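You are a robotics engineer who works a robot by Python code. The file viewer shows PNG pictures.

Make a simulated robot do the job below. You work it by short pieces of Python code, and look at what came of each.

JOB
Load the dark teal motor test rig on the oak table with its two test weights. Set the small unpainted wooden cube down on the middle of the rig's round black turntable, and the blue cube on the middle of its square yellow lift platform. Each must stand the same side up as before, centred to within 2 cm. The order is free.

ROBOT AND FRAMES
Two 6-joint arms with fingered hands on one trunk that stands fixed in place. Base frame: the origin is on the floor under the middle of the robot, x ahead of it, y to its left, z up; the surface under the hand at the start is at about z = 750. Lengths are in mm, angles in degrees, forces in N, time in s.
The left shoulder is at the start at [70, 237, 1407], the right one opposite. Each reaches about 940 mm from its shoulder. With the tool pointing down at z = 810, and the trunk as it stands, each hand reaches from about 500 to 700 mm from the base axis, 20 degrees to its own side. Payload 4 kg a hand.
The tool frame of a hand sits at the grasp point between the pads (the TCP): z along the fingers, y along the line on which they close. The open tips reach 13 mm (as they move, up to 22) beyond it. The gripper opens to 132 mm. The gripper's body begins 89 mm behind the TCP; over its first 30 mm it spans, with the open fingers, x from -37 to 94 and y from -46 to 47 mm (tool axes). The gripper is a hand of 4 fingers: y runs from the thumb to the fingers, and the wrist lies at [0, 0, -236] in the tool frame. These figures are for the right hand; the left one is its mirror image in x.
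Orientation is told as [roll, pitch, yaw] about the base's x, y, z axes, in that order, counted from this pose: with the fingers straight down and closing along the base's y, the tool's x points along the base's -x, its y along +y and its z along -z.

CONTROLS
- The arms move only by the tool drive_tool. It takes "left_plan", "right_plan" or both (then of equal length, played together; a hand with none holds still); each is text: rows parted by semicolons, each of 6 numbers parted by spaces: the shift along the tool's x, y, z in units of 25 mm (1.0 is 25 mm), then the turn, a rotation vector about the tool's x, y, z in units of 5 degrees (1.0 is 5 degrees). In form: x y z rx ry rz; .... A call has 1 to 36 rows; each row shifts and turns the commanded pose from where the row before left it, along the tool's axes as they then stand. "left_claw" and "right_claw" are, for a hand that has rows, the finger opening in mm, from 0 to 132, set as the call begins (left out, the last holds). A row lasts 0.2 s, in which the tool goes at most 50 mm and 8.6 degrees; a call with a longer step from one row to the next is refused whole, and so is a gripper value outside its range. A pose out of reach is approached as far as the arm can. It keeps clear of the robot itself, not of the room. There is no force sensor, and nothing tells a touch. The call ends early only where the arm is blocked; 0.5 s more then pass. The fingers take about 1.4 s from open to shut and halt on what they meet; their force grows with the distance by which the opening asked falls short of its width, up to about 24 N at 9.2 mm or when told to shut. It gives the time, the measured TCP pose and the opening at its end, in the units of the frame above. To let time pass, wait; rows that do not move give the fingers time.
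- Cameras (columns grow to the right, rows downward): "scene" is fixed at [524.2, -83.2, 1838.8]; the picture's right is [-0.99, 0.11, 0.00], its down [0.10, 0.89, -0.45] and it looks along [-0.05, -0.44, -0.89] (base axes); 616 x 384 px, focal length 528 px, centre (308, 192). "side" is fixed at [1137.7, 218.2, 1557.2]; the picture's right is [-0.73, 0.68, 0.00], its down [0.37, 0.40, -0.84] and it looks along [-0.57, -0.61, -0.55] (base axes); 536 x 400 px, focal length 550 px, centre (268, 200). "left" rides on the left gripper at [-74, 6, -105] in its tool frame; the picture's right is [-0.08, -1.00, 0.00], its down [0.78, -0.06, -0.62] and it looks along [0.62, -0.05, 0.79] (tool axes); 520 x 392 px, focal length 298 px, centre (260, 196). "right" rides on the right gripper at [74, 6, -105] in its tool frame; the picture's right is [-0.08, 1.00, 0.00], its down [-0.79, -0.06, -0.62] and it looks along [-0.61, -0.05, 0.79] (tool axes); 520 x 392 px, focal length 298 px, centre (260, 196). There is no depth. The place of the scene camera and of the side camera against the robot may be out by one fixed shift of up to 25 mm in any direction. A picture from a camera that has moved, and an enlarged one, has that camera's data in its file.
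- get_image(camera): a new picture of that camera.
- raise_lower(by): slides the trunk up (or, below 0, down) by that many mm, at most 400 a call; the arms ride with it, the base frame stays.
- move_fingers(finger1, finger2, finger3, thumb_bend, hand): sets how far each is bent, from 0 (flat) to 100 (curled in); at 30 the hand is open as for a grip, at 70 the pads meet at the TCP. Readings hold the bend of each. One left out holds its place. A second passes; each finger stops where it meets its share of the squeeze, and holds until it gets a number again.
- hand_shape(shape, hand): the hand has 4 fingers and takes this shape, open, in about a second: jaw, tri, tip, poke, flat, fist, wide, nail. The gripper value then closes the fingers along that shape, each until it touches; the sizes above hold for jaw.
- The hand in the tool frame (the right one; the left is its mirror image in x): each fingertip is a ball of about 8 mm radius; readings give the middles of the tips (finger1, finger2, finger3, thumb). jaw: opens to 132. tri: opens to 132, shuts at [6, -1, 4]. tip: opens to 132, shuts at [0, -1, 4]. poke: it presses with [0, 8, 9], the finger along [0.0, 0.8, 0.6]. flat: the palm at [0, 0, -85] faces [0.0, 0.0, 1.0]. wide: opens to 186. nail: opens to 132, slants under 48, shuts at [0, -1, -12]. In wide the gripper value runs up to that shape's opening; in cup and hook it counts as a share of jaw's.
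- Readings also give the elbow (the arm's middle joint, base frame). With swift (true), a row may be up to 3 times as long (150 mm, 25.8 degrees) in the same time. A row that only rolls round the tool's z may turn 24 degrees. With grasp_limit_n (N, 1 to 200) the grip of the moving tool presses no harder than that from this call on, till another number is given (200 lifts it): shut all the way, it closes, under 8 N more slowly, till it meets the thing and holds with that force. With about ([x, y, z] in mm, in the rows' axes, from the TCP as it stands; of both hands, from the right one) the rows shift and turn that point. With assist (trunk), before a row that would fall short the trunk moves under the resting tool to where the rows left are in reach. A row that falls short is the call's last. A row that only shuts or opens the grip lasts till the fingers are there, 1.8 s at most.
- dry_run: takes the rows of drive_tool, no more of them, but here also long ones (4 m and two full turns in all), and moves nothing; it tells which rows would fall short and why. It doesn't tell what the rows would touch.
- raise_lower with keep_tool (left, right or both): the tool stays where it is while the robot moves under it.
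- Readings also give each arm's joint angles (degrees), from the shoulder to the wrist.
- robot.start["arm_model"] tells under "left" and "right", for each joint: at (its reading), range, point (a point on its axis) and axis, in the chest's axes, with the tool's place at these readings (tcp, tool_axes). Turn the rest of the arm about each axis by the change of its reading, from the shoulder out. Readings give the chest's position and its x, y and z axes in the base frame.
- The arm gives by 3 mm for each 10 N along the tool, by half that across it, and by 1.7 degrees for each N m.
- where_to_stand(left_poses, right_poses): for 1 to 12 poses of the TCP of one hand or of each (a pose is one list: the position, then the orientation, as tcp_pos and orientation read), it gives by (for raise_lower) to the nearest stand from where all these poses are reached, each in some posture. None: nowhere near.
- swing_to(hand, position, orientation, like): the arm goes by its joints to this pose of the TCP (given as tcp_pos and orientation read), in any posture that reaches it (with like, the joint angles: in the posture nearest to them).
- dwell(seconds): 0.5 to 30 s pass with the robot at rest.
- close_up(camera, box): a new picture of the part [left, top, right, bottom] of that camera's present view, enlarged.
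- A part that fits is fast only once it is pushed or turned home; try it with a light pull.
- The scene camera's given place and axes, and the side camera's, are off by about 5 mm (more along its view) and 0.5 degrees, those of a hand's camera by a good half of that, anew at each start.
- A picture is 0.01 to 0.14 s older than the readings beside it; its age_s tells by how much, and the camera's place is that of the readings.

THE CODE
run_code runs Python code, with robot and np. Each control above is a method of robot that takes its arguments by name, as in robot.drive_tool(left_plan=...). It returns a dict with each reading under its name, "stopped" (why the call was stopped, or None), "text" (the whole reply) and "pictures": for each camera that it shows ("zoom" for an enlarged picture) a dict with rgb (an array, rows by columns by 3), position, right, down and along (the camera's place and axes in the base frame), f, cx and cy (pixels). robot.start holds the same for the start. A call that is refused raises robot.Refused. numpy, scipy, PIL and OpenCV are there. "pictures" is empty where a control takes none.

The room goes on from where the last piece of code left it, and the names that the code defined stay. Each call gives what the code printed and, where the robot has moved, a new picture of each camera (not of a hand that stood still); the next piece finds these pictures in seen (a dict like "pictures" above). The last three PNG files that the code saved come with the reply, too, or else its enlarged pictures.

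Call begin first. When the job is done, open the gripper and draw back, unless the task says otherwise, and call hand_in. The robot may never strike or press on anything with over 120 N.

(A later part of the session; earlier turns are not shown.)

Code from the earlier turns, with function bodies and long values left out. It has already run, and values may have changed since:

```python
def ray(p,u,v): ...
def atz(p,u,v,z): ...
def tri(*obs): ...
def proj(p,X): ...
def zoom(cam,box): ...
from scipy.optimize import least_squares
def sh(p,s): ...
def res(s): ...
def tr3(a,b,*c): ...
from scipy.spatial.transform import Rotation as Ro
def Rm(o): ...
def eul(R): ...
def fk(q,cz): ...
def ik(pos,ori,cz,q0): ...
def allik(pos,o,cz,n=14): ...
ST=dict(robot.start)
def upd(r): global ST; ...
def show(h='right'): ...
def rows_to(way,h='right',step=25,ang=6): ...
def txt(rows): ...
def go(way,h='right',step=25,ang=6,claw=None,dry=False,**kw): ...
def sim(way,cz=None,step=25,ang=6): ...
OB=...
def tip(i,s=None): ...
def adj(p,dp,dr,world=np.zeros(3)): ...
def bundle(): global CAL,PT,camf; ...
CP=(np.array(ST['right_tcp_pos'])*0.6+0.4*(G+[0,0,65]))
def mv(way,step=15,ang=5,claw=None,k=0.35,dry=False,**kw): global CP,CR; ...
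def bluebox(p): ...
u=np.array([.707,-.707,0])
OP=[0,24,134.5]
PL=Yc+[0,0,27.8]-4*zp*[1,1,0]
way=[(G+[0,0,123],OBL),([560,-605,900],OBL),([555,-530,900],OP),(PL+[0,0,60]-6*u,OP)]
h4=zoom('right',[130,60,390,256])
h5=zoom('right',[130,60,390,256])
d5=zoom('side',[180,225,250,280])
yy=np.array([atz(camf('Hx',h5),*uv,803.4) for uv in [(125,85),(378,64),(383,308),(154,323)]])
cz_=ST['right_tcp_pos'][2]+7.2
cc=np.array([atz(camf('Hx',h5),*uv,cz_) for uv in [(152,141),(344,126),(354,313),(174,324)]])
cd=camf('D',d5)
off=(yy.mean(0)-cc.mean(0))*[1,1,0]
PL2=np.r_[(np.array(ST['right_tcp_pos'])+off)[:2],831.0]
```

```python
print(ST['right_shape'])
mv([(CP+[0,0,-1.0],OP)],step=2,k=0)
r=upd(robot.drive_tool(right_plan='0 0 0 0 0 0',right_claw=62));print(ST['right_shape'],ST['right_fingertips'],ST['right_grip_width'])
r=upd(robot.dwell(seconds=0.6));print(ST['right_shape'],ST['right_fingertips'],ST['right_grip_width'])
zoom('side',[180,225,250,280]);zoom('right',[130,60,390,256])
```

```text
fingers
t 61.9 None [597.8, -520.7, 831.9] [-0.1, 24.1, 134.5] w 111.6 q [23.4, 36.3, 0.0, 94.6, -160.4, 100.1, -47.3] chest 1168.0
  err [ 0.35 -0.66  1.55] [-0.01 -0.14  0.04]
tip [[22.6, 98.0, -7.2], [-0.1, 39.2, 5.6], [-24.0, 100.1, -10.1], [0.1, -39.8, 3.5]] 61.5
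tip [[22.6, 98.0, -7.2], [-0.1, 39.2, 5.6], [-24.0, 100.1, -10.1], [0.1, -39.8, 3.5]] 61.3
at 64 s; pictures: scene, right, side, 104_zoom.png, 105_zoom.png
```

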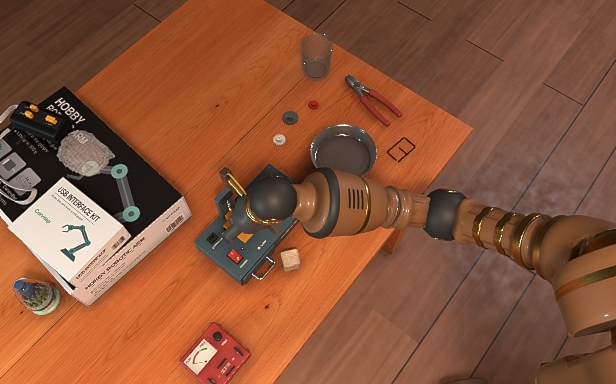

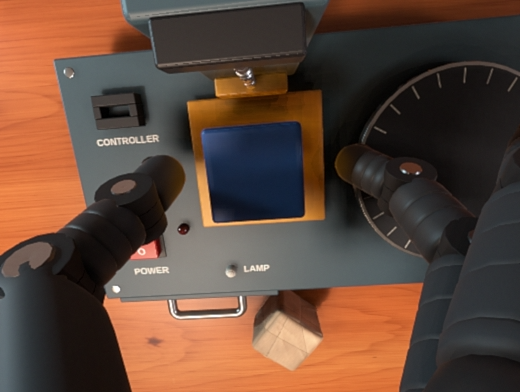

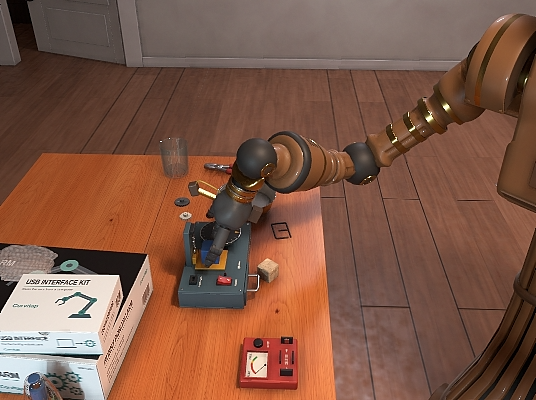

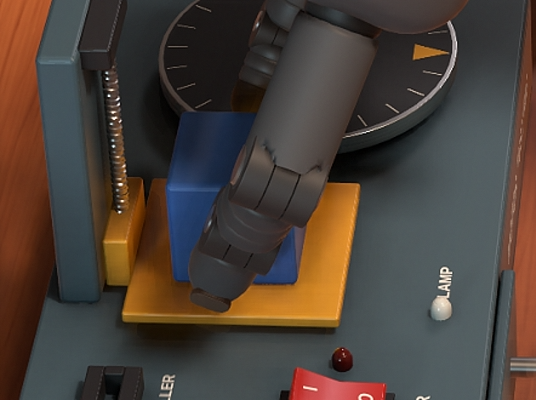

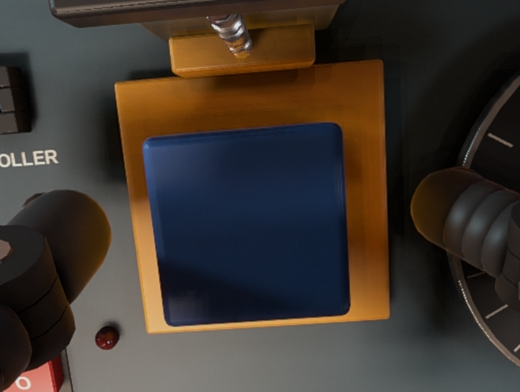

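```python
mv([(CP+[0,0,30]-6*u,OP),(np.array([560,-485,890]),OP)],step=10)
# finger joints in the tool frame from hand pictures
cam0=dict(position=np.array([74,6,-105.]),right=np.array([-.0775,.997,0]),down=np.array([-.785,-.061,-.6165]),along=np.array([-.6147,-.0476,.7873]),f=298.1,cx=260,cy=196)
cam0=adj(cam0,CAL[15:18],CAL[18:21])
def atx(uv,x):
    o,d=ray(cam0,*uv);return o+d*(x-o[0])/d[0]
for name,L in (('w32',[(157,183),(58,247),(369,167),(446,230)]),('w61',[(123,187),(28,262),(411,168),(483,240)]),('w69',[(114,188),(20,262),(421,168),(490,241)])):
    print(name,[atx(uv,10).round(0) for uv in L])
qc=np.array(ST['right_joint angles'])
for o in ([0,0,8],[0,-10,8],[-7,-7,8]):
  for cz in (1330,1280,1230):
    print(o,cz)
    for name,pos in [('pick',[508,-441,776]),('lift',[508,-441,880]),('over',[528,-580,880]),('place',[528,-580,832])]:
        q0=qc.copy();q0[6]=80
        q,e=ik(np.array(pos),o,cz,q0);print('    ',name,q.round(0),round(e,1),fk(q,cz)[2][3].round(0))
```

```text
t 66.4 None [557.7, -485.0, 889.3] [-0.2, 24.1, 134.3] w 61.5 q [22.2, 39.6, 0.0, 108.2, -155.5, 111.3, -41.0] chest 1167.9
  err [-2.3  0.  -0.7] [ 0.06 -0.2  -0.12]
w32 [array([ 10., -34., -16.]), array([ 10., -54., -44.]), array([ 10.,  39., -14.]), array([ 10.,  49., -45.])]
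w61 [array([ 10., -46., -17.]), array([ 10., -60., -49.]), array([ 10.,  52., -16.]), array([ 10.,  56., -49.])]
w69 [array([ 10., -49., -17.]), array([ 10., -62., -49.]), array([ 10.,  55., -17.]), array([ 10.,  58., -50.])]
[0, 0, 8] 1330
     pick [  12.   27.    0.   79. -154.   93.   77.] 0.0 [ 168. -398. 1024.]
     lift [  14.   33.    0.   93. -147.  106.   83.] 0.0 [ 172. -432. 1046.]
     over [  23.   42.    0.   69. -141.   97.   68.] 0.0 [ 201. -479. 1099.]
     place [  23.   39.    0.   63. -144.   91.   65.] 0.0 [ 206. -464. 1087.]
[0, 0, 8] 1280
     pick [  12.   30.    0.   86. -151.   99.   80.] 0.0 [ 167. -415.  983.]
     lift [  16.   36.    0.   97. -143.  112.   86.] 0.0 [ 182. -447. 1011.]
     over [  24.   46.    0.   74. -138.  103.   71.] 0.0 [ 201. -492. 1064.]
     place [  23.   43.    0.   70. -141.   97.   68.] 0.0 [ 201. -479. 1049.]
[0, 0, 8] 1230
     pick [  14.   33.    0.   92. -147.  106.   83.] 0.0 [ 172. -431.  945.]
     lift [  18.   40.    0.  101. -136.  115.   90.] 9.3 [ 184. -469.  981.]
     over [  27.   48.    0.   78. -136.  108.   72.] 0.0 [ 205. -504. 1031.]
     place [  24.   46.    0.   74. -138.  103.   71.] 0.0 [ 201. -493. 1015.]
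[0, -10, 8] 1330
     pick [   5.   31.    0.   86. -148.   82.   80.] 0.0 [ 126. -420. 1026.]
     lift [   6.   39.    0.  100. -139.   93.   88.] 0.0 [ 129. -463. 1057.]
     over [  13.   49.    0.   77. -130.   85.   72.] 0.0 [ 154. -506. 1107.]
     place [  13.   44.    0.   71. -133.   80.   69.] 0.0 [ 160. -488. 1089.]
[0, -10, 8] 1280
     pick [   5.   35.    0.   93. -144.   88.   84.] 0.0 [ 125. -441.  989.]
     lift [   8.   43.    0.  104. -135.   98.   92.] 0.0 [ 137. -483. 1027.]
     over [  14.   53.    0.   82. -126.   89.   76.] 0.0 [ 152. -523. 1078.]
     place [  13.   49.    0.   77. -130.   85.   72.] 0.0 [ 154. -506. 1058.]
[0, -10, 8] 1230
     pick [   6.   39.    0.   99. -140.   93.   88.] 0.0 [ 129. -462.  956.]
     lift [  11.   47.    0.  107. -130.  103.   95.] 0.0 [ 149. -500.  998.]
     over [  16.   57.    0.   85. -122.   94.   78.] 0.0 [ 154. -537. 1050.]
     place [  14.   53.    0.   82. -126.   90.   76.] 0.0 [ 152. -523. 1029.]
[-7, -7, 8] 1330
     pick [   6.   26.    0.   88. -159.   86.   81.] 0.0 [ 133. -396. 1014.]
     lift [   8.   34.    0.  101. -152.   99.   87.] 0.0 [ 141. -435. 1039.]
     over [  14.   46.    0.   80. -141.   88.   75.] 0.0 [ 159. -493. 1094.]
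     place [  13.   42.    0.   75. -144.   83.   72.] 0.0 [ 163. -475. 1077.]
[-7, -7, 8] 1280
     pick [   6.   30.    0.   95. -156.   93.   84.] 0.0 [ 134. -415.  975.]
     lift [  10.   37.    0.  105. -148.  106.   90.] 0.0 [ 152. -452. 1005.]
     over [  15.   50.    0.   85. -137.   93.   78.] 0.0 [ 159. -510. 1064.]
     place [  14.   46.    0.   81. -140.   89.   75.] 0.0 [ 159. -494. 1045.]
[-7, -7, 8] 1230
     pick [   8.   33.    0.  100. -152.   99.   87.] 0.0 [ 141. -433.  938.]
     lift [  14.   40.    0.  109. -143.  111.   92.] 0.0 [ 167. -467.  972.]
     over [  17.   53.    0.   89. -133.   98.   80.] 0.0 [ 163. -523. 1034.]
     place [  15.   50.    0.   85. -137.   94.   78.] 0.0 [ 159. -510. 1015.]
at 66 s; pictures: scene, right, side
```

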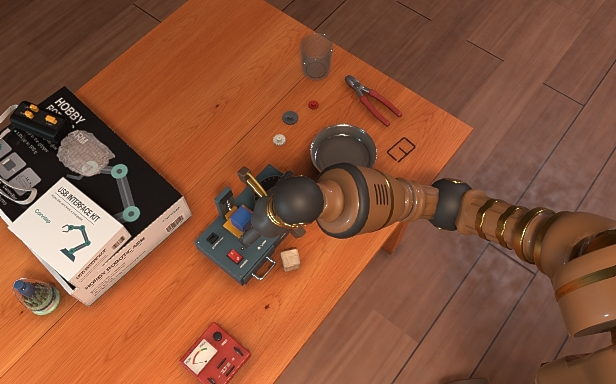

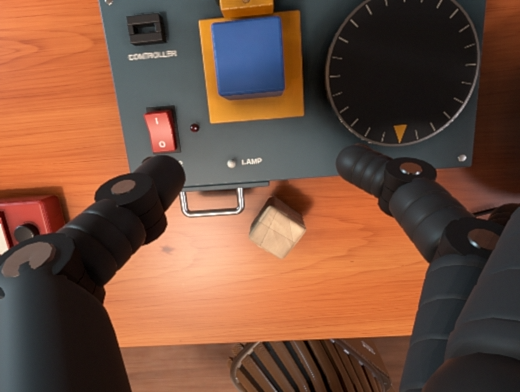

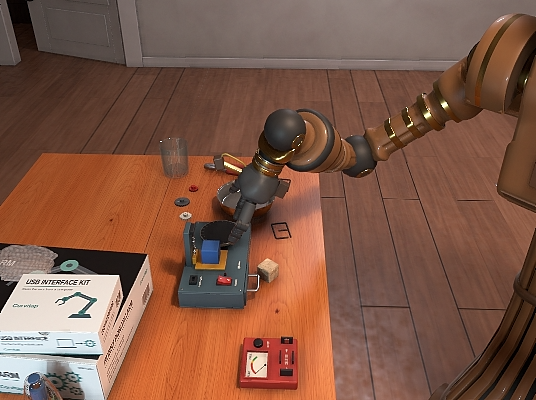

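```python
w7=zoom('right',[200,165,330,265]);t7=zoom('right',[290,0,500,160]);y7=zoom('right',[170,0,340,130])
```

```text
at 66 s; pictures: 109_zoom.png, 110_zoom.png, 111_zoom.png
```

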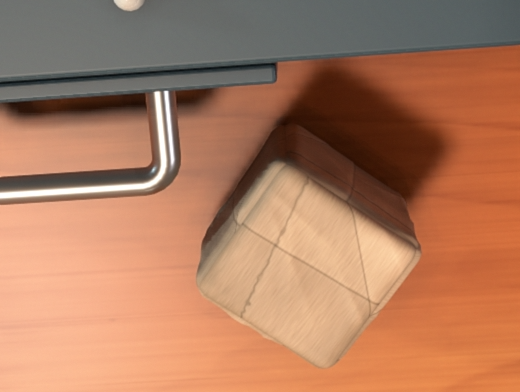

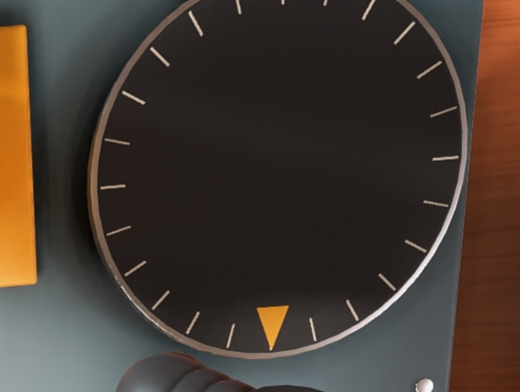

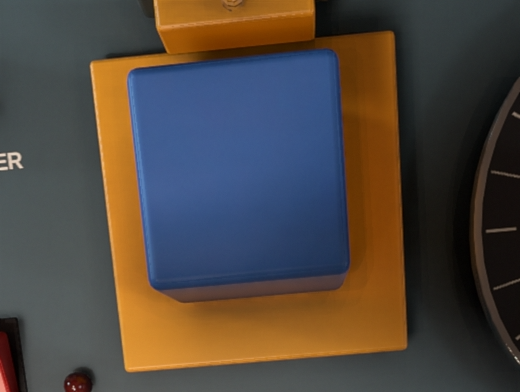

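```python
for n,uv in zip(('y4','y1','y2','y3'),((91,61),(393,31),(407,349),(126,372))): OB[n].append(('H7',y7,)+uv)
OB['wx'].append(('H7',w7,277,245));OB['arrow'].append(('H7',t7,272,322));OB['scr2'].append(('H7',t7,424,386))
for n,uv in zip(('y4','y1','y2','y3'),((125,85),(378,64),(383,308),(154,323))): OB[n].append(('H5',h5,)+uv)
bundle()
Yc=np.mean([PT['y%d'%i] for i in (1,2,3,4)],0)
bb=np.array([atz(camf('H7',y7),*uv,Yc[2]+34) for uv in [(128,70),(337,49),(350,272),(151,290)]]);print('blue offset',bb.mean(0)-Yc,[np.linalg.norm(bb[i]-bb[i-1]).round(1) for i in range(4)])
zT=PT['arrow'][2]
T=np.array([atz(camf('H7',t7),*uv,zT) for uv in [(102,187),(106,139),(123,93),(151,48),(189,12),(414,22),(440,62),(456,108),(458,157),(448,205),(425,251),(395,291),(357,320),(315,341),(229,347),(188,333),(153,308),(125,275),(107,235)]])
s=least_squares(lambda x:np.linalg.norm(T[:,:2]-x[:2],axis=1)-x[2],[528,-580,45]);print('turntable',s.x,s.fun.std(),zT);Tc=np.r_[s.x[:2],zT]
cw=camf('H7',w7);zW=PT['wx'][2]
W=np.array([atz(cw,*uv,zW) for uv in [(277,155),(424,245),(328,371),(192,287)]]);print(W,W.mean(0),[(np.linalg.norm(W[i]-W[i-1]).round(1),np.degrees(np.arctan2(*(W[i]-W[i-1])[[1,0]])).round(1)) for i in range(4)])
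print('rig edge',atz(cw,278,63,797),atz(cw,520,45,797))
print('drawer corner',atz(cw,276,82,793),'handle',atz(cw,178,170,778),atz(cw,176,92,778))
```

```text
rms 0.55 max 2.8
[-10.63   6.91 -13.9    0.09   0.68   1.34  -0.18   0.01  -0.08   0.23
  -0.2    1.46   0.04   0.04   0.14   1.4    2.51   8.5    0.08  -0.21
  -0.05   0.06   0.23  -0.1    0.03   0.02   0.02   0.04   0.52  -0.08
  -0.01  -0.03  -0.04  -0.07   0.13  -0.22  -0.06  -0.03  -0.13  -0.27
  -0.16   0.1    0.02  -0.04   0.01  -0.3   -0.02   0.61  -0.01  -0.05
   0.01   0.89  -0.11   0.39   0.     0.11   0.04  -0.19  -0.28  -0.35
   0.06  -0.07   0.06]
y1 [ 597.4 -564.7  803.5] [0.8 0.7 1.9]
y2 [ 554.1 -520.5  803.5] [0.7 0.6 1.9]
y3 [ 598.  -477.   803.8] [0.8 0.7 1.9]
y4 [ 641.4 -521.3  803.7] [0.9 0.7 2. ]
tt [ 528.2 -580.2  803.9] [0.9 0.8 2.3]
arrow [ 501.2 -552.6  808.3] [0.7 0.6 1.9]
scr1 [ 535.2 -651.8  797.3] [0.8 0.8 2. ]
scr2 [ 453.3 -570.1  798. ] [0.7 0.7 1.9]
scr3 [ 612.8 -410.7  797.9] [0.9 1.  2. ]
scr4 [ 695.1 -492.7  798.7] [1.5 1.1 2.2]
lamp [ 570.6 -464.6  800.1] [0.8 0.8 2. ]
wx [ 516.3 -441.9  785.2] [0.8 0.8 2. ]
b1 [ 677.8 -714.2  786.8] [1.  1.  2.1]
b2 [ 651.6 -736.8  786.8] [0.9 1.  2.1]
b3 [ 629.3 -711.   786.8] [0.9 0.9 2. ]
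b4 [ 655.5 -688.3  786.6] [0.9 0.9 2. ]
b3b [ 629.1 -710.7  753.1] [1.  1.  2.2]
b4b [ 654.8 -688.2  753.2] [1.  1.  2.2]
blue offset [ 0.34 -0.31 34.  ] [np.float64(35.8), np.float64(35.6), np.float64(35.6), np.float64(35.8)]
turntable [ 526.74 -578.5    43.43] 0.14884799835695295 808.3376641345968
[[ 528.48 -456.22  785.18]
 [ 494.21 -461.28  785.18]
 [ 490.51 -428.15  785.18]
 [ 523.39 -423.89  785.18]] [ 509.15 -442.39  785.18] [(np.float64(32.7), np.float64(-81.1)), (np.float64(34.6), np.float64(-171.6)), (np.float64(33.3), np.float64(96.4)), (np.float64(33.2), np.float64(7.4))]
rig edge [ 541.78 -472.1   797.  ] [ 510.88 -503.03  797.  ]
drawer corner [ 539.22 -468.51  793.  ] handle [ 540.42 -439.04  778.  ] [ 551.11 -451.35  778.  ]
at 66 s; pictures: none, as the robot has not moved
```

```python
Wc=W.mean(0);nr=np.array([-.7071,.7071,0])
def clear(tcp,o,w):
    R=Rm(o);P_=[np.array(x,float) for x in [(0,-(w/2+9),3.5),(0,-34-(w-32)*.41,-16.5),(0,-54-(w-32)*.2,-46)]];rad=[9.5,12,14];best=1e9
    for i in range(2):
        for t in np.linspace(0,1,15):
            X=tcp+R@(P_[i]*(1-t)+P_[i+1]*t);r=rad[i]*(1-t)+rad[i+1]*t
            d=(1013.9-(X[0]-X[1]))/1.414;h=X[2]-798
            best=min(best,(np.hypot(max(d,0),max(h,0)))-r)
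    idle=min((tcp+R@np.array([s*23.6,78,4.7]))[2] for s in (1,-1))-8-751.5
    return round(best,1),round(idle,1)
for yaw in (8,3):
  for pit in (0,-12,-20):
    o=[0,pit,yaw];R=Rm(o)
    print(o,[clear(Wc+[0,0,-11]-4*R[:,2]+R[:,1]*s,o,w) for w,s in ((48,0),(48,2.5),(52,4))])
```

```text
[0, 0, 8] [(np.float64(-3.2), np.float64(14.0)), (np.float64(-1.4), np.float64(14.0)), (np.float64(-1.4), np.float64(14.0))]
[0, -12, 8] [(np.float64(-0.2), np.float64(9.1)), (np.float64(1.7), np.float64(9.1)), (np.float64(1.8), np.float64(9.1))]
[0, -20, 8] [(np.float64(1.7), np.float64(5.9)), (np.float64(3.5), np.float64(5.9)), (np.float64(3.7), np.float64(5.9))]
[0, 0, 3] [(np.float64(-1.0), np.float64(14.0)), (np.float64(0.7), np.float64(14.0)), (np.float64(0.8), np.float64(14.0))]
[0, -12, 3] [(np.float64(2.6), np.float64(9.1)), (np.float64(4.3), np.float64(9.1)), (np.float64(4.4), np.float64(9.1))]
[0, -20, 3] [(np.float64(4.8), np.float64(5.9)), (np.float64(6.5), np.float64(5.9)), (np.float64(6.7), np.float64(5.9))]
at 66 s; pictures: none, as the robot has not moved
```

```python
r=upd(robot.raise_lower(by=120));show()
CP=np.array(ST['right_tcp_pos']);CR=Rm(ST['right_orientation'])
OW=[0,-20,4];RW=Rm(OW)
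GW=Wc+[0,0,-10.5]-4*RW[:,2]+RW[:,1]*2+[-1,0,0];print(GW,clear(GW,OW,48))
way=[([520,-460,960],[-12,-5,65]),(GW+[0,0,110],OW)]
sim(way,step=20,ang=8);mv(way+[(GW,OW)],step=20,ang=7,dry=True)
```

```text
t 68.4 None [558.6, -484.6, 1008.8] [0.1, 23.8, 134.5] w 61.5 q [22.4, 39.3, 0.0, 108.1, -155.9, 111.6, -41.2] chest 1286.3
[ 506.64 -440.49  778.44] (np.float64(6.4), np.float64(6.4))
0 [ 555. -482. 1004.] [  23.   39.    0.  107. -154.  112.  -34.] 0.0
1 [ 551. -480.  999.] [  22.   40.    0.  107. -152.  113.  -26.] 0.0
2 [ 547. -477.  994.] [  22.   41.    0.  107. -150.  113.  -18.] 0.0
3 [ 543. -475.  989.] [  21.   41.    0.  106. -147.  112.  -10.] 0.0
4 [ 539. -472.  984.] [  20.   42.    0.  106. -145.  111.   -2.] 0.0
5 [ 535. -470.  980.] [  19.   44.    0.  106. -142.  110.    6.] 0.0
6 [ 532. -467.  975.] [  18.   45.    0.  106. -138.  109.   14.] 0.0
7 [ 528. -465.  970.] [  17.   47.    0.  107. -135.  107.   23.] 0.0
8 [ 524. -462.  965.] [  15.   49.    0.  107. -132.  104.   31.] 0.0
9 [ 520. -460.  960.] [  13.   51.    0.  107. -129.  101.   39.] 0.0
10 [ 518. -458.  951.] [  11.   51.    0.  108. -128.   98.   47.] 0.0
11 [ 517. -455.  942.] [   9.   52.    0.  108. -128.   96.   55.] 0.0
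12 [ 515. -453.  933.] [   7.   52.    0.  109. -128.   93.   63.] 0.0
13 [ 513. -450.  924.] [   5.   52.    0.  109. -128.   90.   71.] 0.0
14 [ 512. -448.  915.] [   3.   53.    0.  110. -128.   88.   79.] 0.0
15 [ 510. -445.  906.] [   1.   53.    0.  110. -129.   86.   87.] 0.0
16 [ 508. -443.  897.] [  -0.   52.    0.  110. -130.   83.   95.] 0.0
17 [ 507. -440.  888.] [  -2.   52.    0.  111. -131.   81.  102.] 0.0
every row is in reach
right fingertips at the last pose, as now bent (base frame): [[474.0, -341.0, 782.0], [505.0, -402.0, 774.0], [518.0, -340.0, 795.0], [510.0, -481.0, 775.0]]
at 68 s; pictures: scene, right, left, side
```

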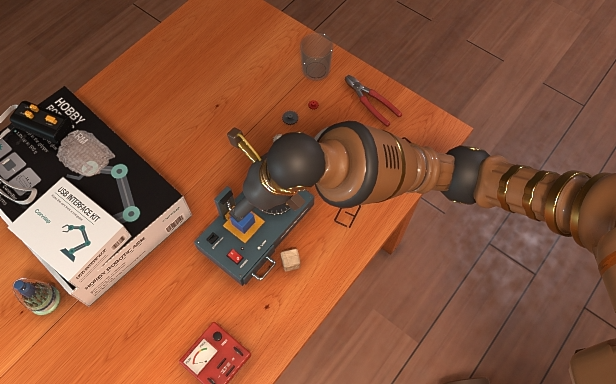

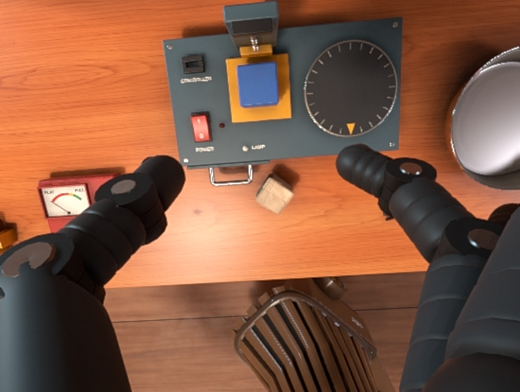

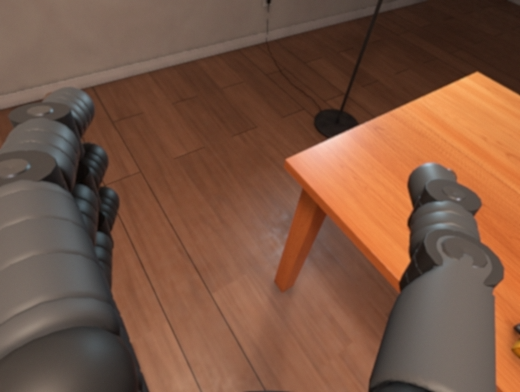

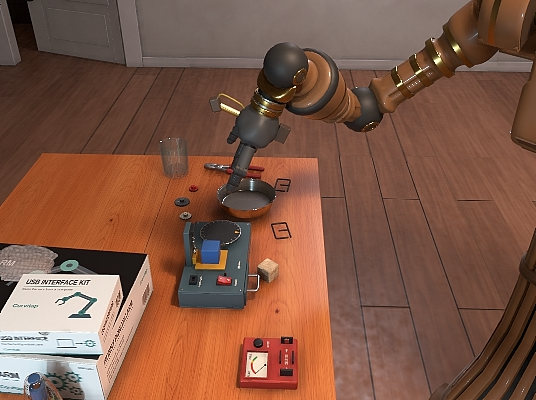

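```python
mv(way,step=15,ang=6,claw=49)
mv([(GW+[0,0,75],OW)],step=12)
mv([(GW+[0,0,42],OW)],step=10)
print(ST['right_fingertips'])
w8=zoom('right',[150,40,370,206]);d8=zoom('side',[225,215,315,290]);s8=zoom('scene',[250,215,340,285])
print(proj(camf('Hx',w8),PT['wx']),[proj(camf('Hx',w8),x) for x in W])
```

```text
t 73.7 None [506.3, -442.1, 887.9] [-0.3, -20.2, 4.1] w 48.2 q [-2.2, 52.3, 0.0, 111.0, -131.3, 80.9, 102.8] chest 1286.2
  err [-0.34 -1.61 -0.54] [-0.27 -0.22 -0.  ]
t 74.8 None [506.0, -439.4, 852.8] [-0.3, -20.1, 4.1] w 48.2 q [-3.2, 47.3, 0.0, 108.0, -135.6, 79.2, 99.4] chest 1286.2
  err [-0.64  1.09 -0.64] [-0.27 -0.12 -0.  ]
t 75.9 None [507.7, -440.2, 820.2] [-0.3, -20.1, 4.1] w 48.2 q [-3.3, 43.1, 0.0, 104.2, -139.0, 77.0, 95.8] chest 1286.2
  err [ 1.06  0.29 -0.24] [-0.27 -0.12 -0.  ]
[[22.8, 100.2, -10.1], [-0.5, 31.7, 5.2], [-22.7, 102.5, -12.5], [-0.3, -33.7, 4.3]]
[244.29 205.97] [array([181.26, 247.1 ]), array([133.81, 118.96]), array([318.89,  98.12]), array([328.89, 228.34])]
at 76 s; pictures: scene, right, side, 118_zoom.png, 119_zoom.png, 120_zoom.png
```

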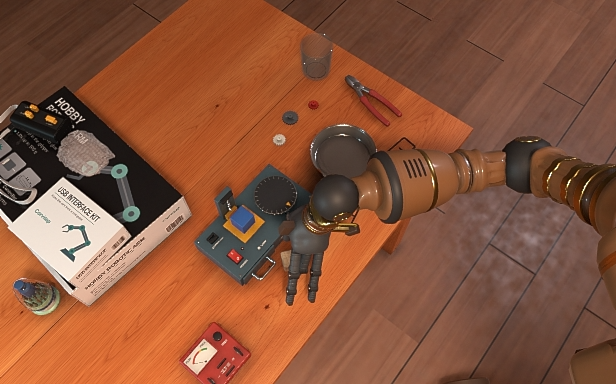

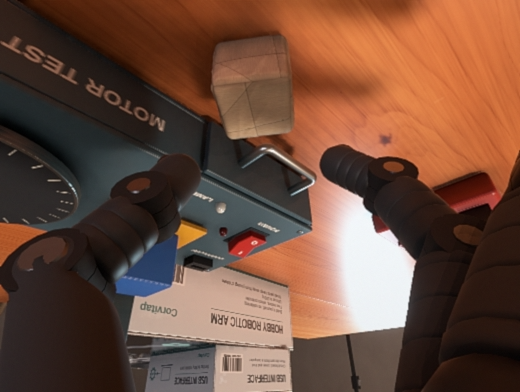

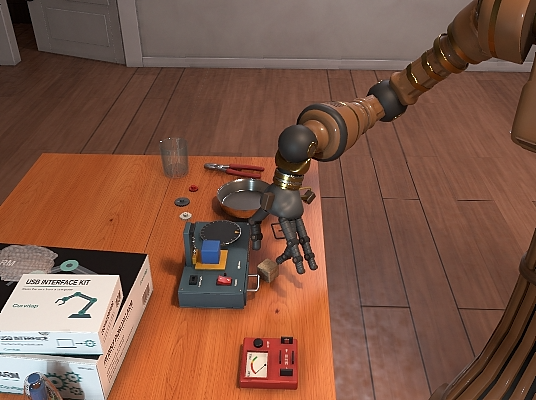

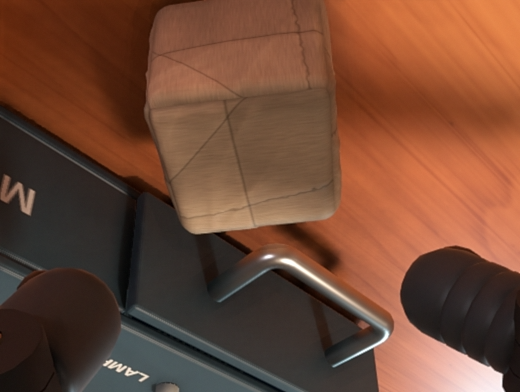

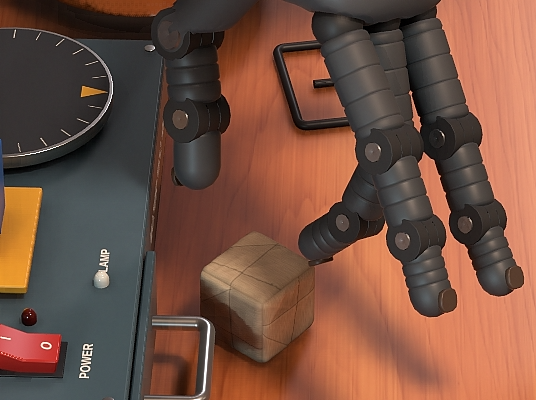

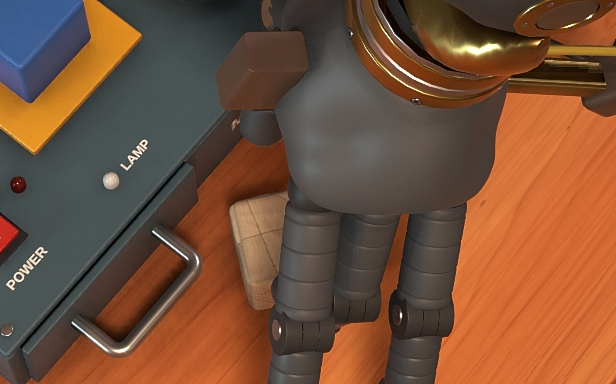

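```python
print(proj(camf('D',d8),tip(3)),proj(camf('D',d8),tip(1)),proj(camf('D',d8),PT['wx']))
mv([(GW+[0,0,14],OW)],step=6)
w9=zoom('right',[130,70,390,266]);d9=zoom('side',[225,215,315,290])
```

```text
[196.19 171.32] [316.34 245.04] [242.02 273.89]
t 77.2 None [506.5, -440.0, 791.6] [0.3, -20.1, 4.0] w 48.2 q [-3.8, 40.3, 0.0, 100.8, -140.5, 74.3, 93.1] chest 1286.2
  err [-0.14  0.49 -0.84] [ 0.29 -0.08  0.1 ]
at 77 s; pictures: scene, right, side, 123_zoom.png, 124_zoom.png
```

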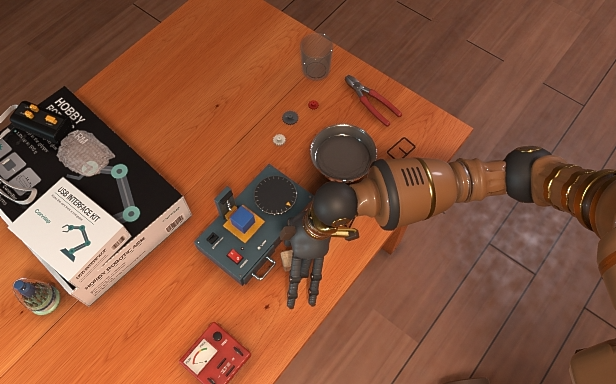

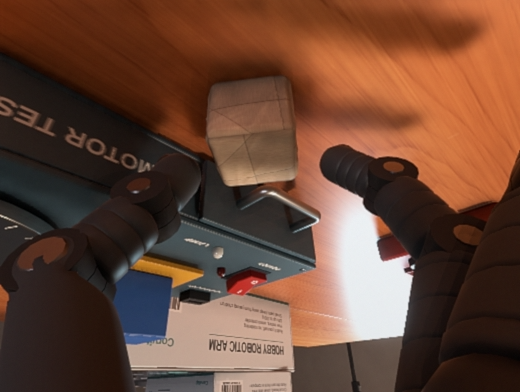

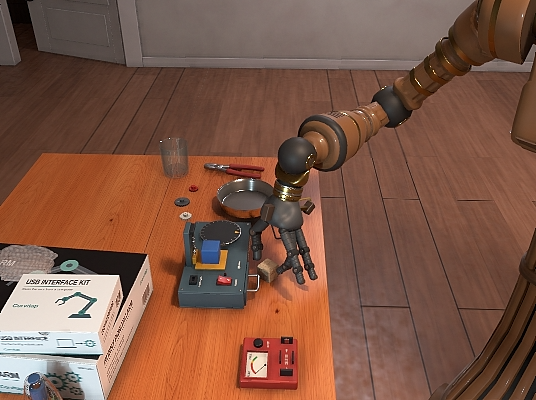

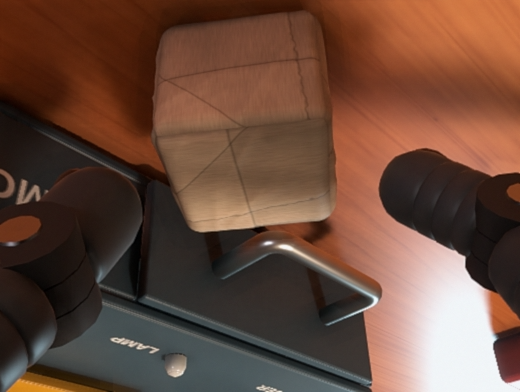

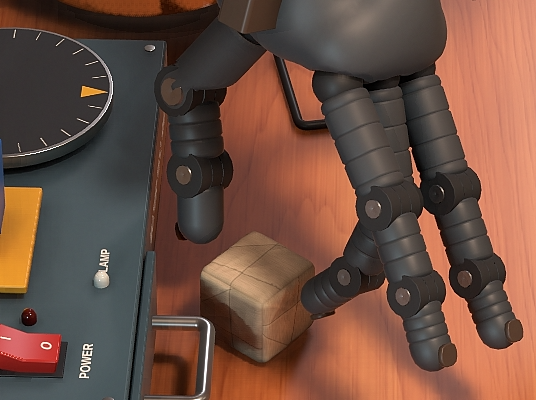

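```python
mv([(GW+[0,-0.5,0],OW)],step=4)
w10=zoom('right',[130,70,390,266]);d10=zoom('side',[225,225,315,300]);print(tip(1),tip(3))
```

```text
t 78.3 None [505.8, -441.4, 778.4] [0.3, -20.1, 4.0] w 48.2 q [-3.8, 38.8, 0.0, 98.8, -141.5, 73.0, 91.6] chest 1286.2
  err [-0.84 -0.41 -0.04] [ 0.29 -0.08  0.1 ]
[ 505.78 -409.6   773.84] [ 509.96 -474.87  774.3 ]
at 78 s; pictures: scene, right, side, 127_zoom.png, 128_zoom.png
```

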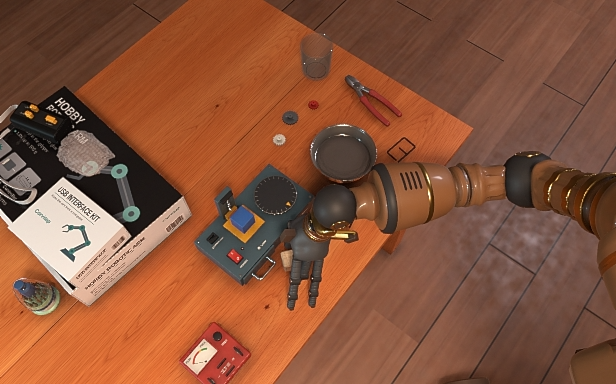

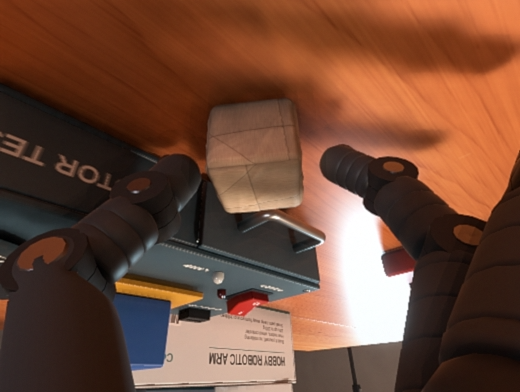

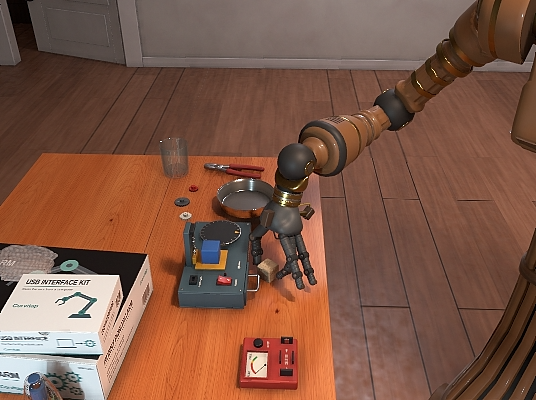

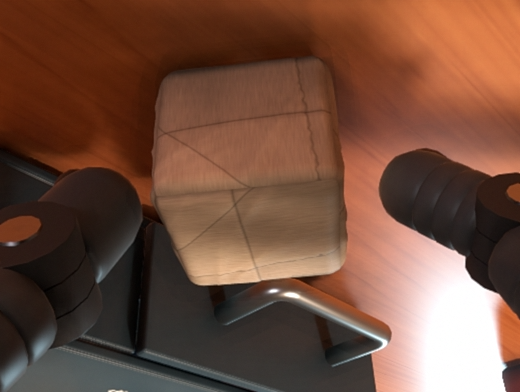

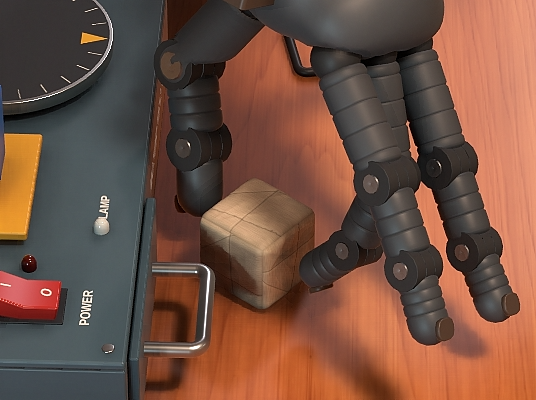

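```python
r=upd(robot.drive_tool(right_plan='0 0 0 0 0 0',right_claw=0,grasp_limit_n=12));show();print(ST['right_fingertips'])
upd(robot.dwell(seconds=0.6));print(ST['right_fingertips'])
ZG=CP[2];print(CP);w11=zoom('right',[130,70,390,266])
mv([(CP+[-2,1,15],OW)],step=5);upd(robot.dwell(seconds=1.5));print(ST['right_fingertips'],ST['right_grip_width'])
w12=zoom('right',[130,70,390,266]);d12=zoom('side',[225,225,315,300])
```

```text
t 79.8 None [505.8, -441.6, 778.5] [0.3, -20.1, 4.0] w 30.2 q [-3.8, 38.8, 0.0, 98.9, -141.5, 73.0, 91.7] chest 1286.2
[[22.8, 94.2, -4.5], [0.2, 23.4, 5.0], [-22.9, 94.3, -4.7], [-0.7, -24.9, 3.5]]
[[21.7, 81.9, 1.8], [0.2, 23.4, 5.0], [-23.4, 85.9, 1.1], [-0.7, -24.9, 3.5]]
[ 506.35 -441.13  778.42]
t 81.7 None [505.1, -441.1, 793.7] [-0.3, -19.9, 4.0] w 30.2 q [-4.1, 40.4, 0.0, 101.4, -141.1, 74.7, 93.5] chest 1286.2
  err [ 0.75 -0.97  0.28] [-0.29  0.08 -0.1 ]
[[23.1, 76.7, 4.1], [0.2, 23.4, 5.0], [-22.7, 80.0, 3.0], [-0.7, -24.9, 3.5]] 30.2
at 83 s; pictures: scene, right, side, 132_zoom.png, 135_zoom.png, 136_zoom.png
```

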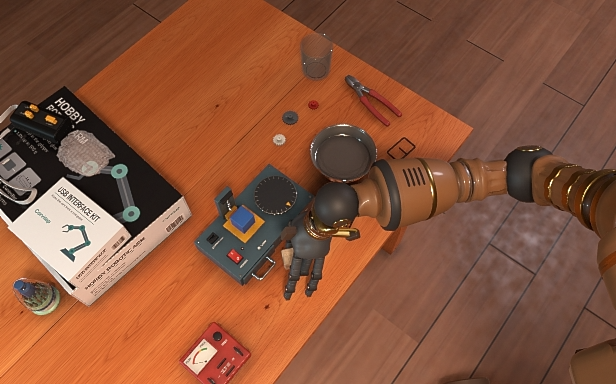

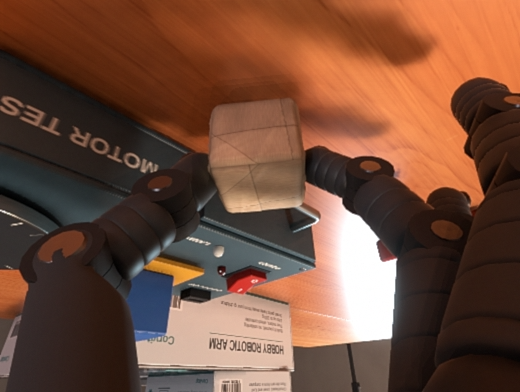

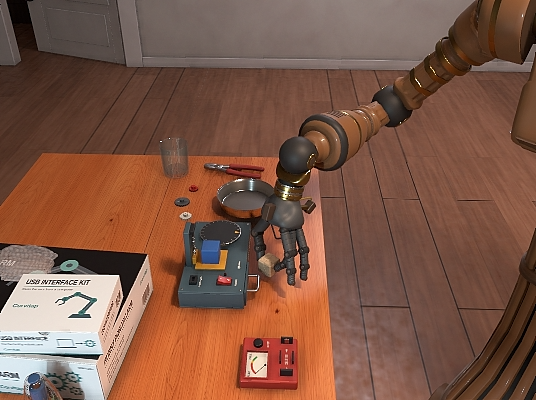

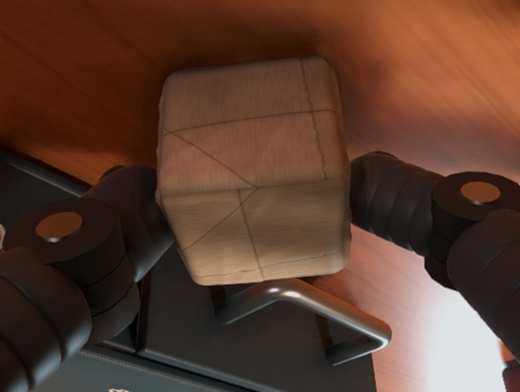

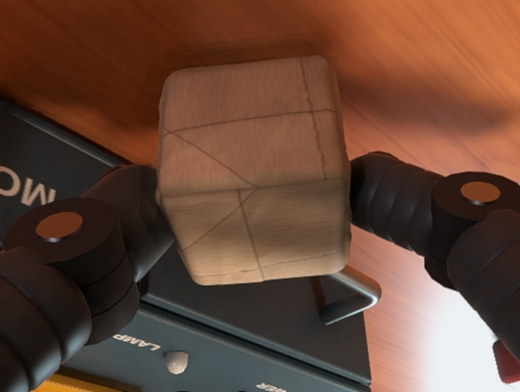

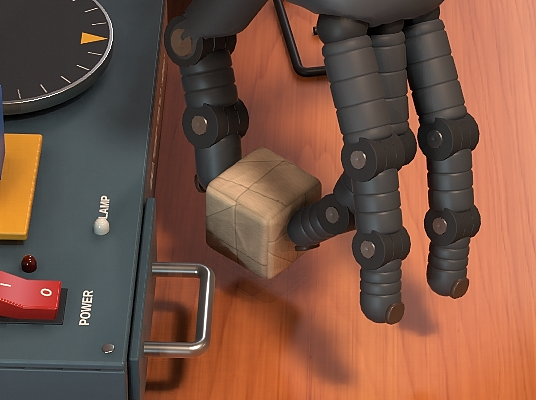

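```python
OT=[0,-20,15]
dW=Ro.from_euler('z',11,degrees=True).apply([3.0,-0.3,0])
PT_=Tc-dW+[0,0,26.9];print(PT_)
way=[([502,-439,880],OW),(PT_+[0,0,45],OT),(PT_+[0,0,12],OT)]
mv(way,step=10,dry=True)
mv(way[:2],step=10);mv(way[2:],step=7)
print(ST['right_fingertips'])
w13=zoom('right',[100,20,420,260]);d13=zoom('side',[175,190,275,280]);s13=zoom('scene',[225,155,325,235])
```

```text
[ 523.74 -578.78  835.24]
every row is in reach
right fingertips at the last pose, as now bent (base frame): [[484.0, -509.0, 836.0], [519.0, -556.0, 843.0], [524.0, -495.0, 853.0], [531.0, -602.0, 844.0]]
t 88.4 None [523.0, -580.3, 881.1] [0.1, -19.7, 14.5] w 30.3 q [1.5, 61.9, 0.0, 86.5, -111.8, 71.1, 71.3] chest 1286.2
  err [-0.74 -1.52  0.86] [ 0.01  0.31 -0.47]
t 89.9 None [522.8, -576.5, 845.6] [0.1, -19.6, 15.0] w 30.3 q [2.3, 57.3, 0.0, 83.2, -115.4, 70.2, 67.8] chest 1286.2
  err [-0.94  2.28 -1.64] [-0.01  0.41  0.03]
[[23.1, 76.7, 4.1], [0.2, 23.4, 5.0], [-22.7, 80.0, 3.0], [-0.7, -24.9, 3.5]]
at 90 s; pictures: scene, right, side, 141_zoom.png, 142_zoom.png, 143_zoom.png
```

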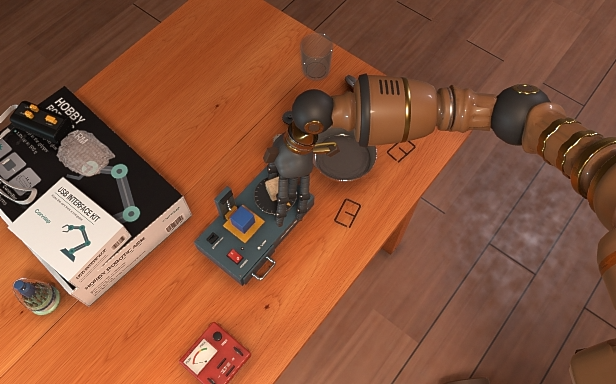

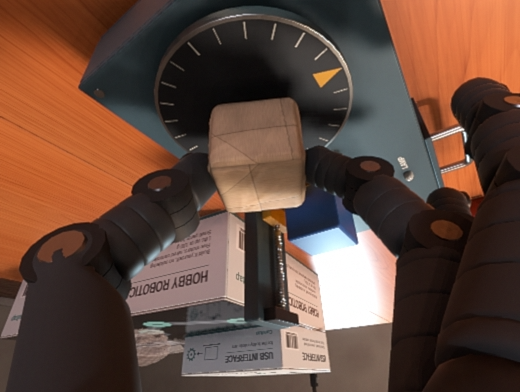

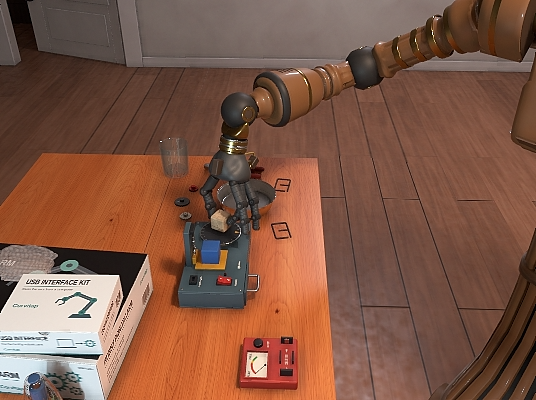

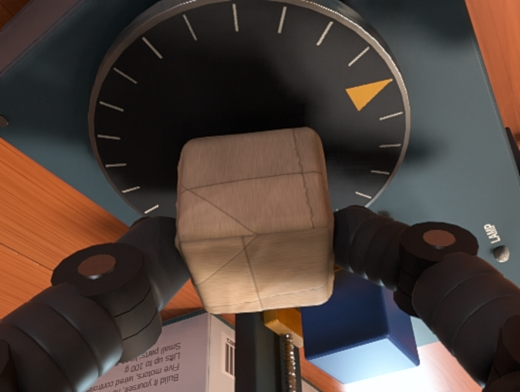

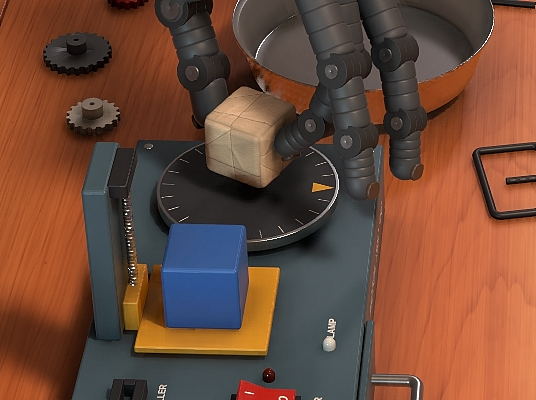

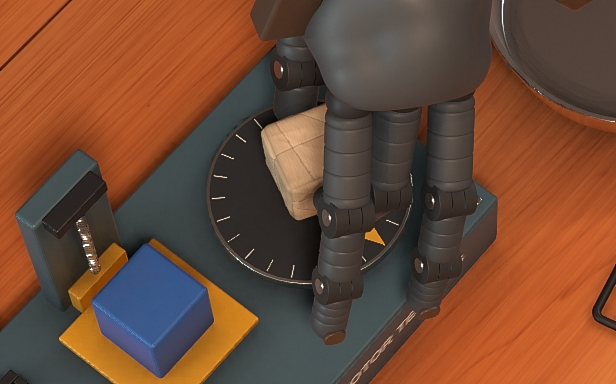

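```python
T2=np.array([atz(camf('Hx',w13),*uv,zT) for uv in [(99,134),(101,101),(114,68),(143,38),(182,14),(235,3),(285,7),(332,22),(368,48),(402,114),(399,146),(388,174),(106,165),(122,191)]])
s=least_squares(lambda x:np.linalg.norm(T2[:,:2]-x[:2],axis=1)-x[2],[528,-580,45]);print('turntable',s.x,s.fun.std())
mv([(PT_+[0,0,3],OT)],step=3,k=0.2)
d14=zoom('side',[190,205,255,255])
mv([(PT_+[0,0,-0.7],OT)],step=1.5,k=0)
w15=zoom('right',[130,70,390,266]);d15=zoom('side',[190,205,255,255])
```

```text
turntable [ 525.58 -579.69   43.23] 0.17289562765308172
t 90.7 None [523.6, -578.3, 838.2] [-0.1, -20.1, 15.1] w 30.3 q [2.2, 56.4, 0.0, 82.5, -116.0, 69.2, 67.1] chest 1286.2
  err [-0.14  0.48 -0.04] [-0.06 -0.12  0.07]
t 91.6 None [523.5, -578.8, 835.3] [-0.1, -20.1, 15.1] w 30.3 q [2.3, 56.0, 0.0, 81.9, -116.3, 69.1, 66.6] chest 1286.2
  err [-0.24 -0.02  0.76] [-0.06 -0.12  0.07]
at 92 s; pictures: scene, right, side, 146_zoom.png, 148_zoom.png, 149_zoom.png
```

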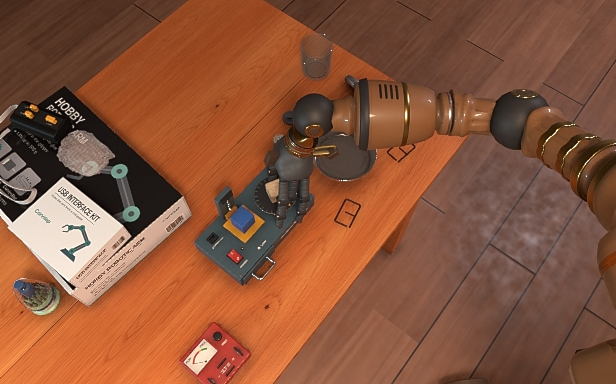

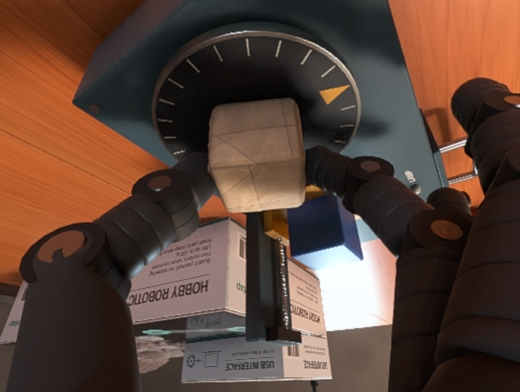

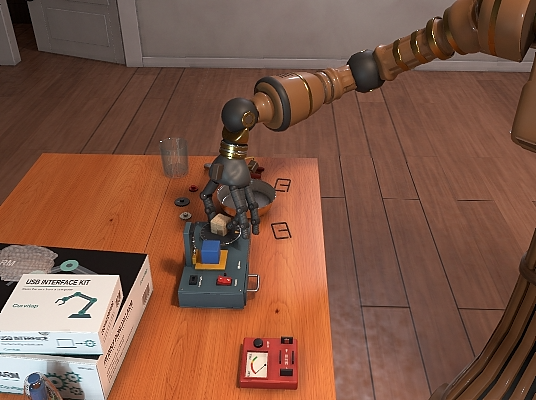

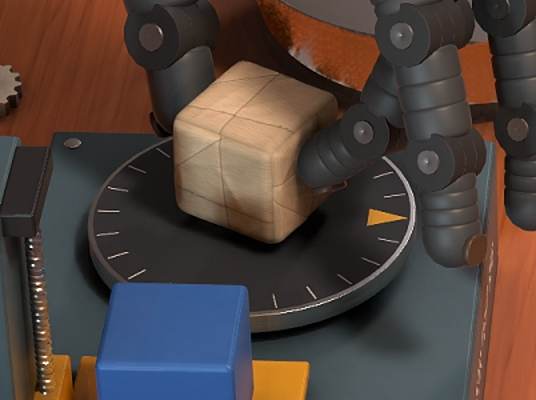

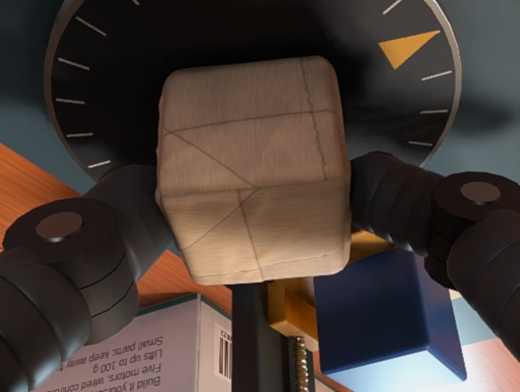

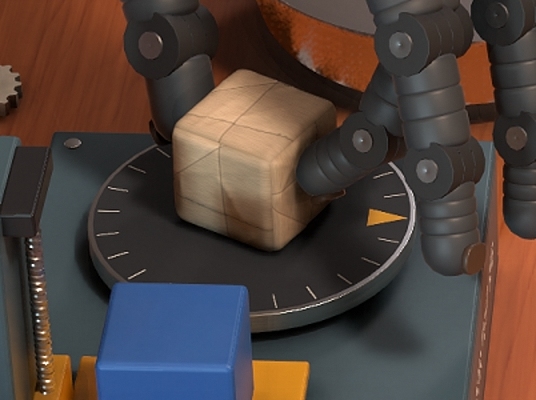

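```python
mv([(CP+[0,0,-0.6],OT)],step=1.5,k=0)
r=upd(robot.drive_tool(right_plan='0 0 0 0 0 0',right_claw=64));upd(robot.dwell(seconds=0.5));print(ST['right_fingertips'],ST['right_grip_width'])
d16=zoom('side',[190,205,255,255])
if ST['right_grip_width']>55:
    mv([(CP+[0,0,40],OT),(CP+[-20,0,100],OT)],step=10)
d17=zoom('side',[175,195,275,285]);s17=zoom('scene',[210,160,320,255])
```

```text
t 91.9 None [523.6, -578.9, 834.9] [-0.1, -20.1, 15.1] w 30.3 q [2.4, 55.9, 0.0, 81.8, -116.4, 69.1, 66.5] chest 1286.2
  err [-0.14 -0.12  0.96] [-0.06 -0.12  0.07]
[[22.5, 101.9, -12.3], [0.0, 40.0, 5.2], [-23.2, 101.9, -11.9], [0.7, -40.5, 3.9]] 63.7
t 96.8 None [502.0, -578.1, 934.0] [-0.2, -20.1, 15.1] w 64.2 q [-12.6, 82.0, 0.0, 94.0, -94.6, 58.2, 77.4] chest 1286.2
  err [-1.74  0.68  0.06] [-0.16 -0.15  0.03]
at 97 s; pictures: scene, right, side, 154_zoom.png, 156_zoom.png, 157_zoom.png
```

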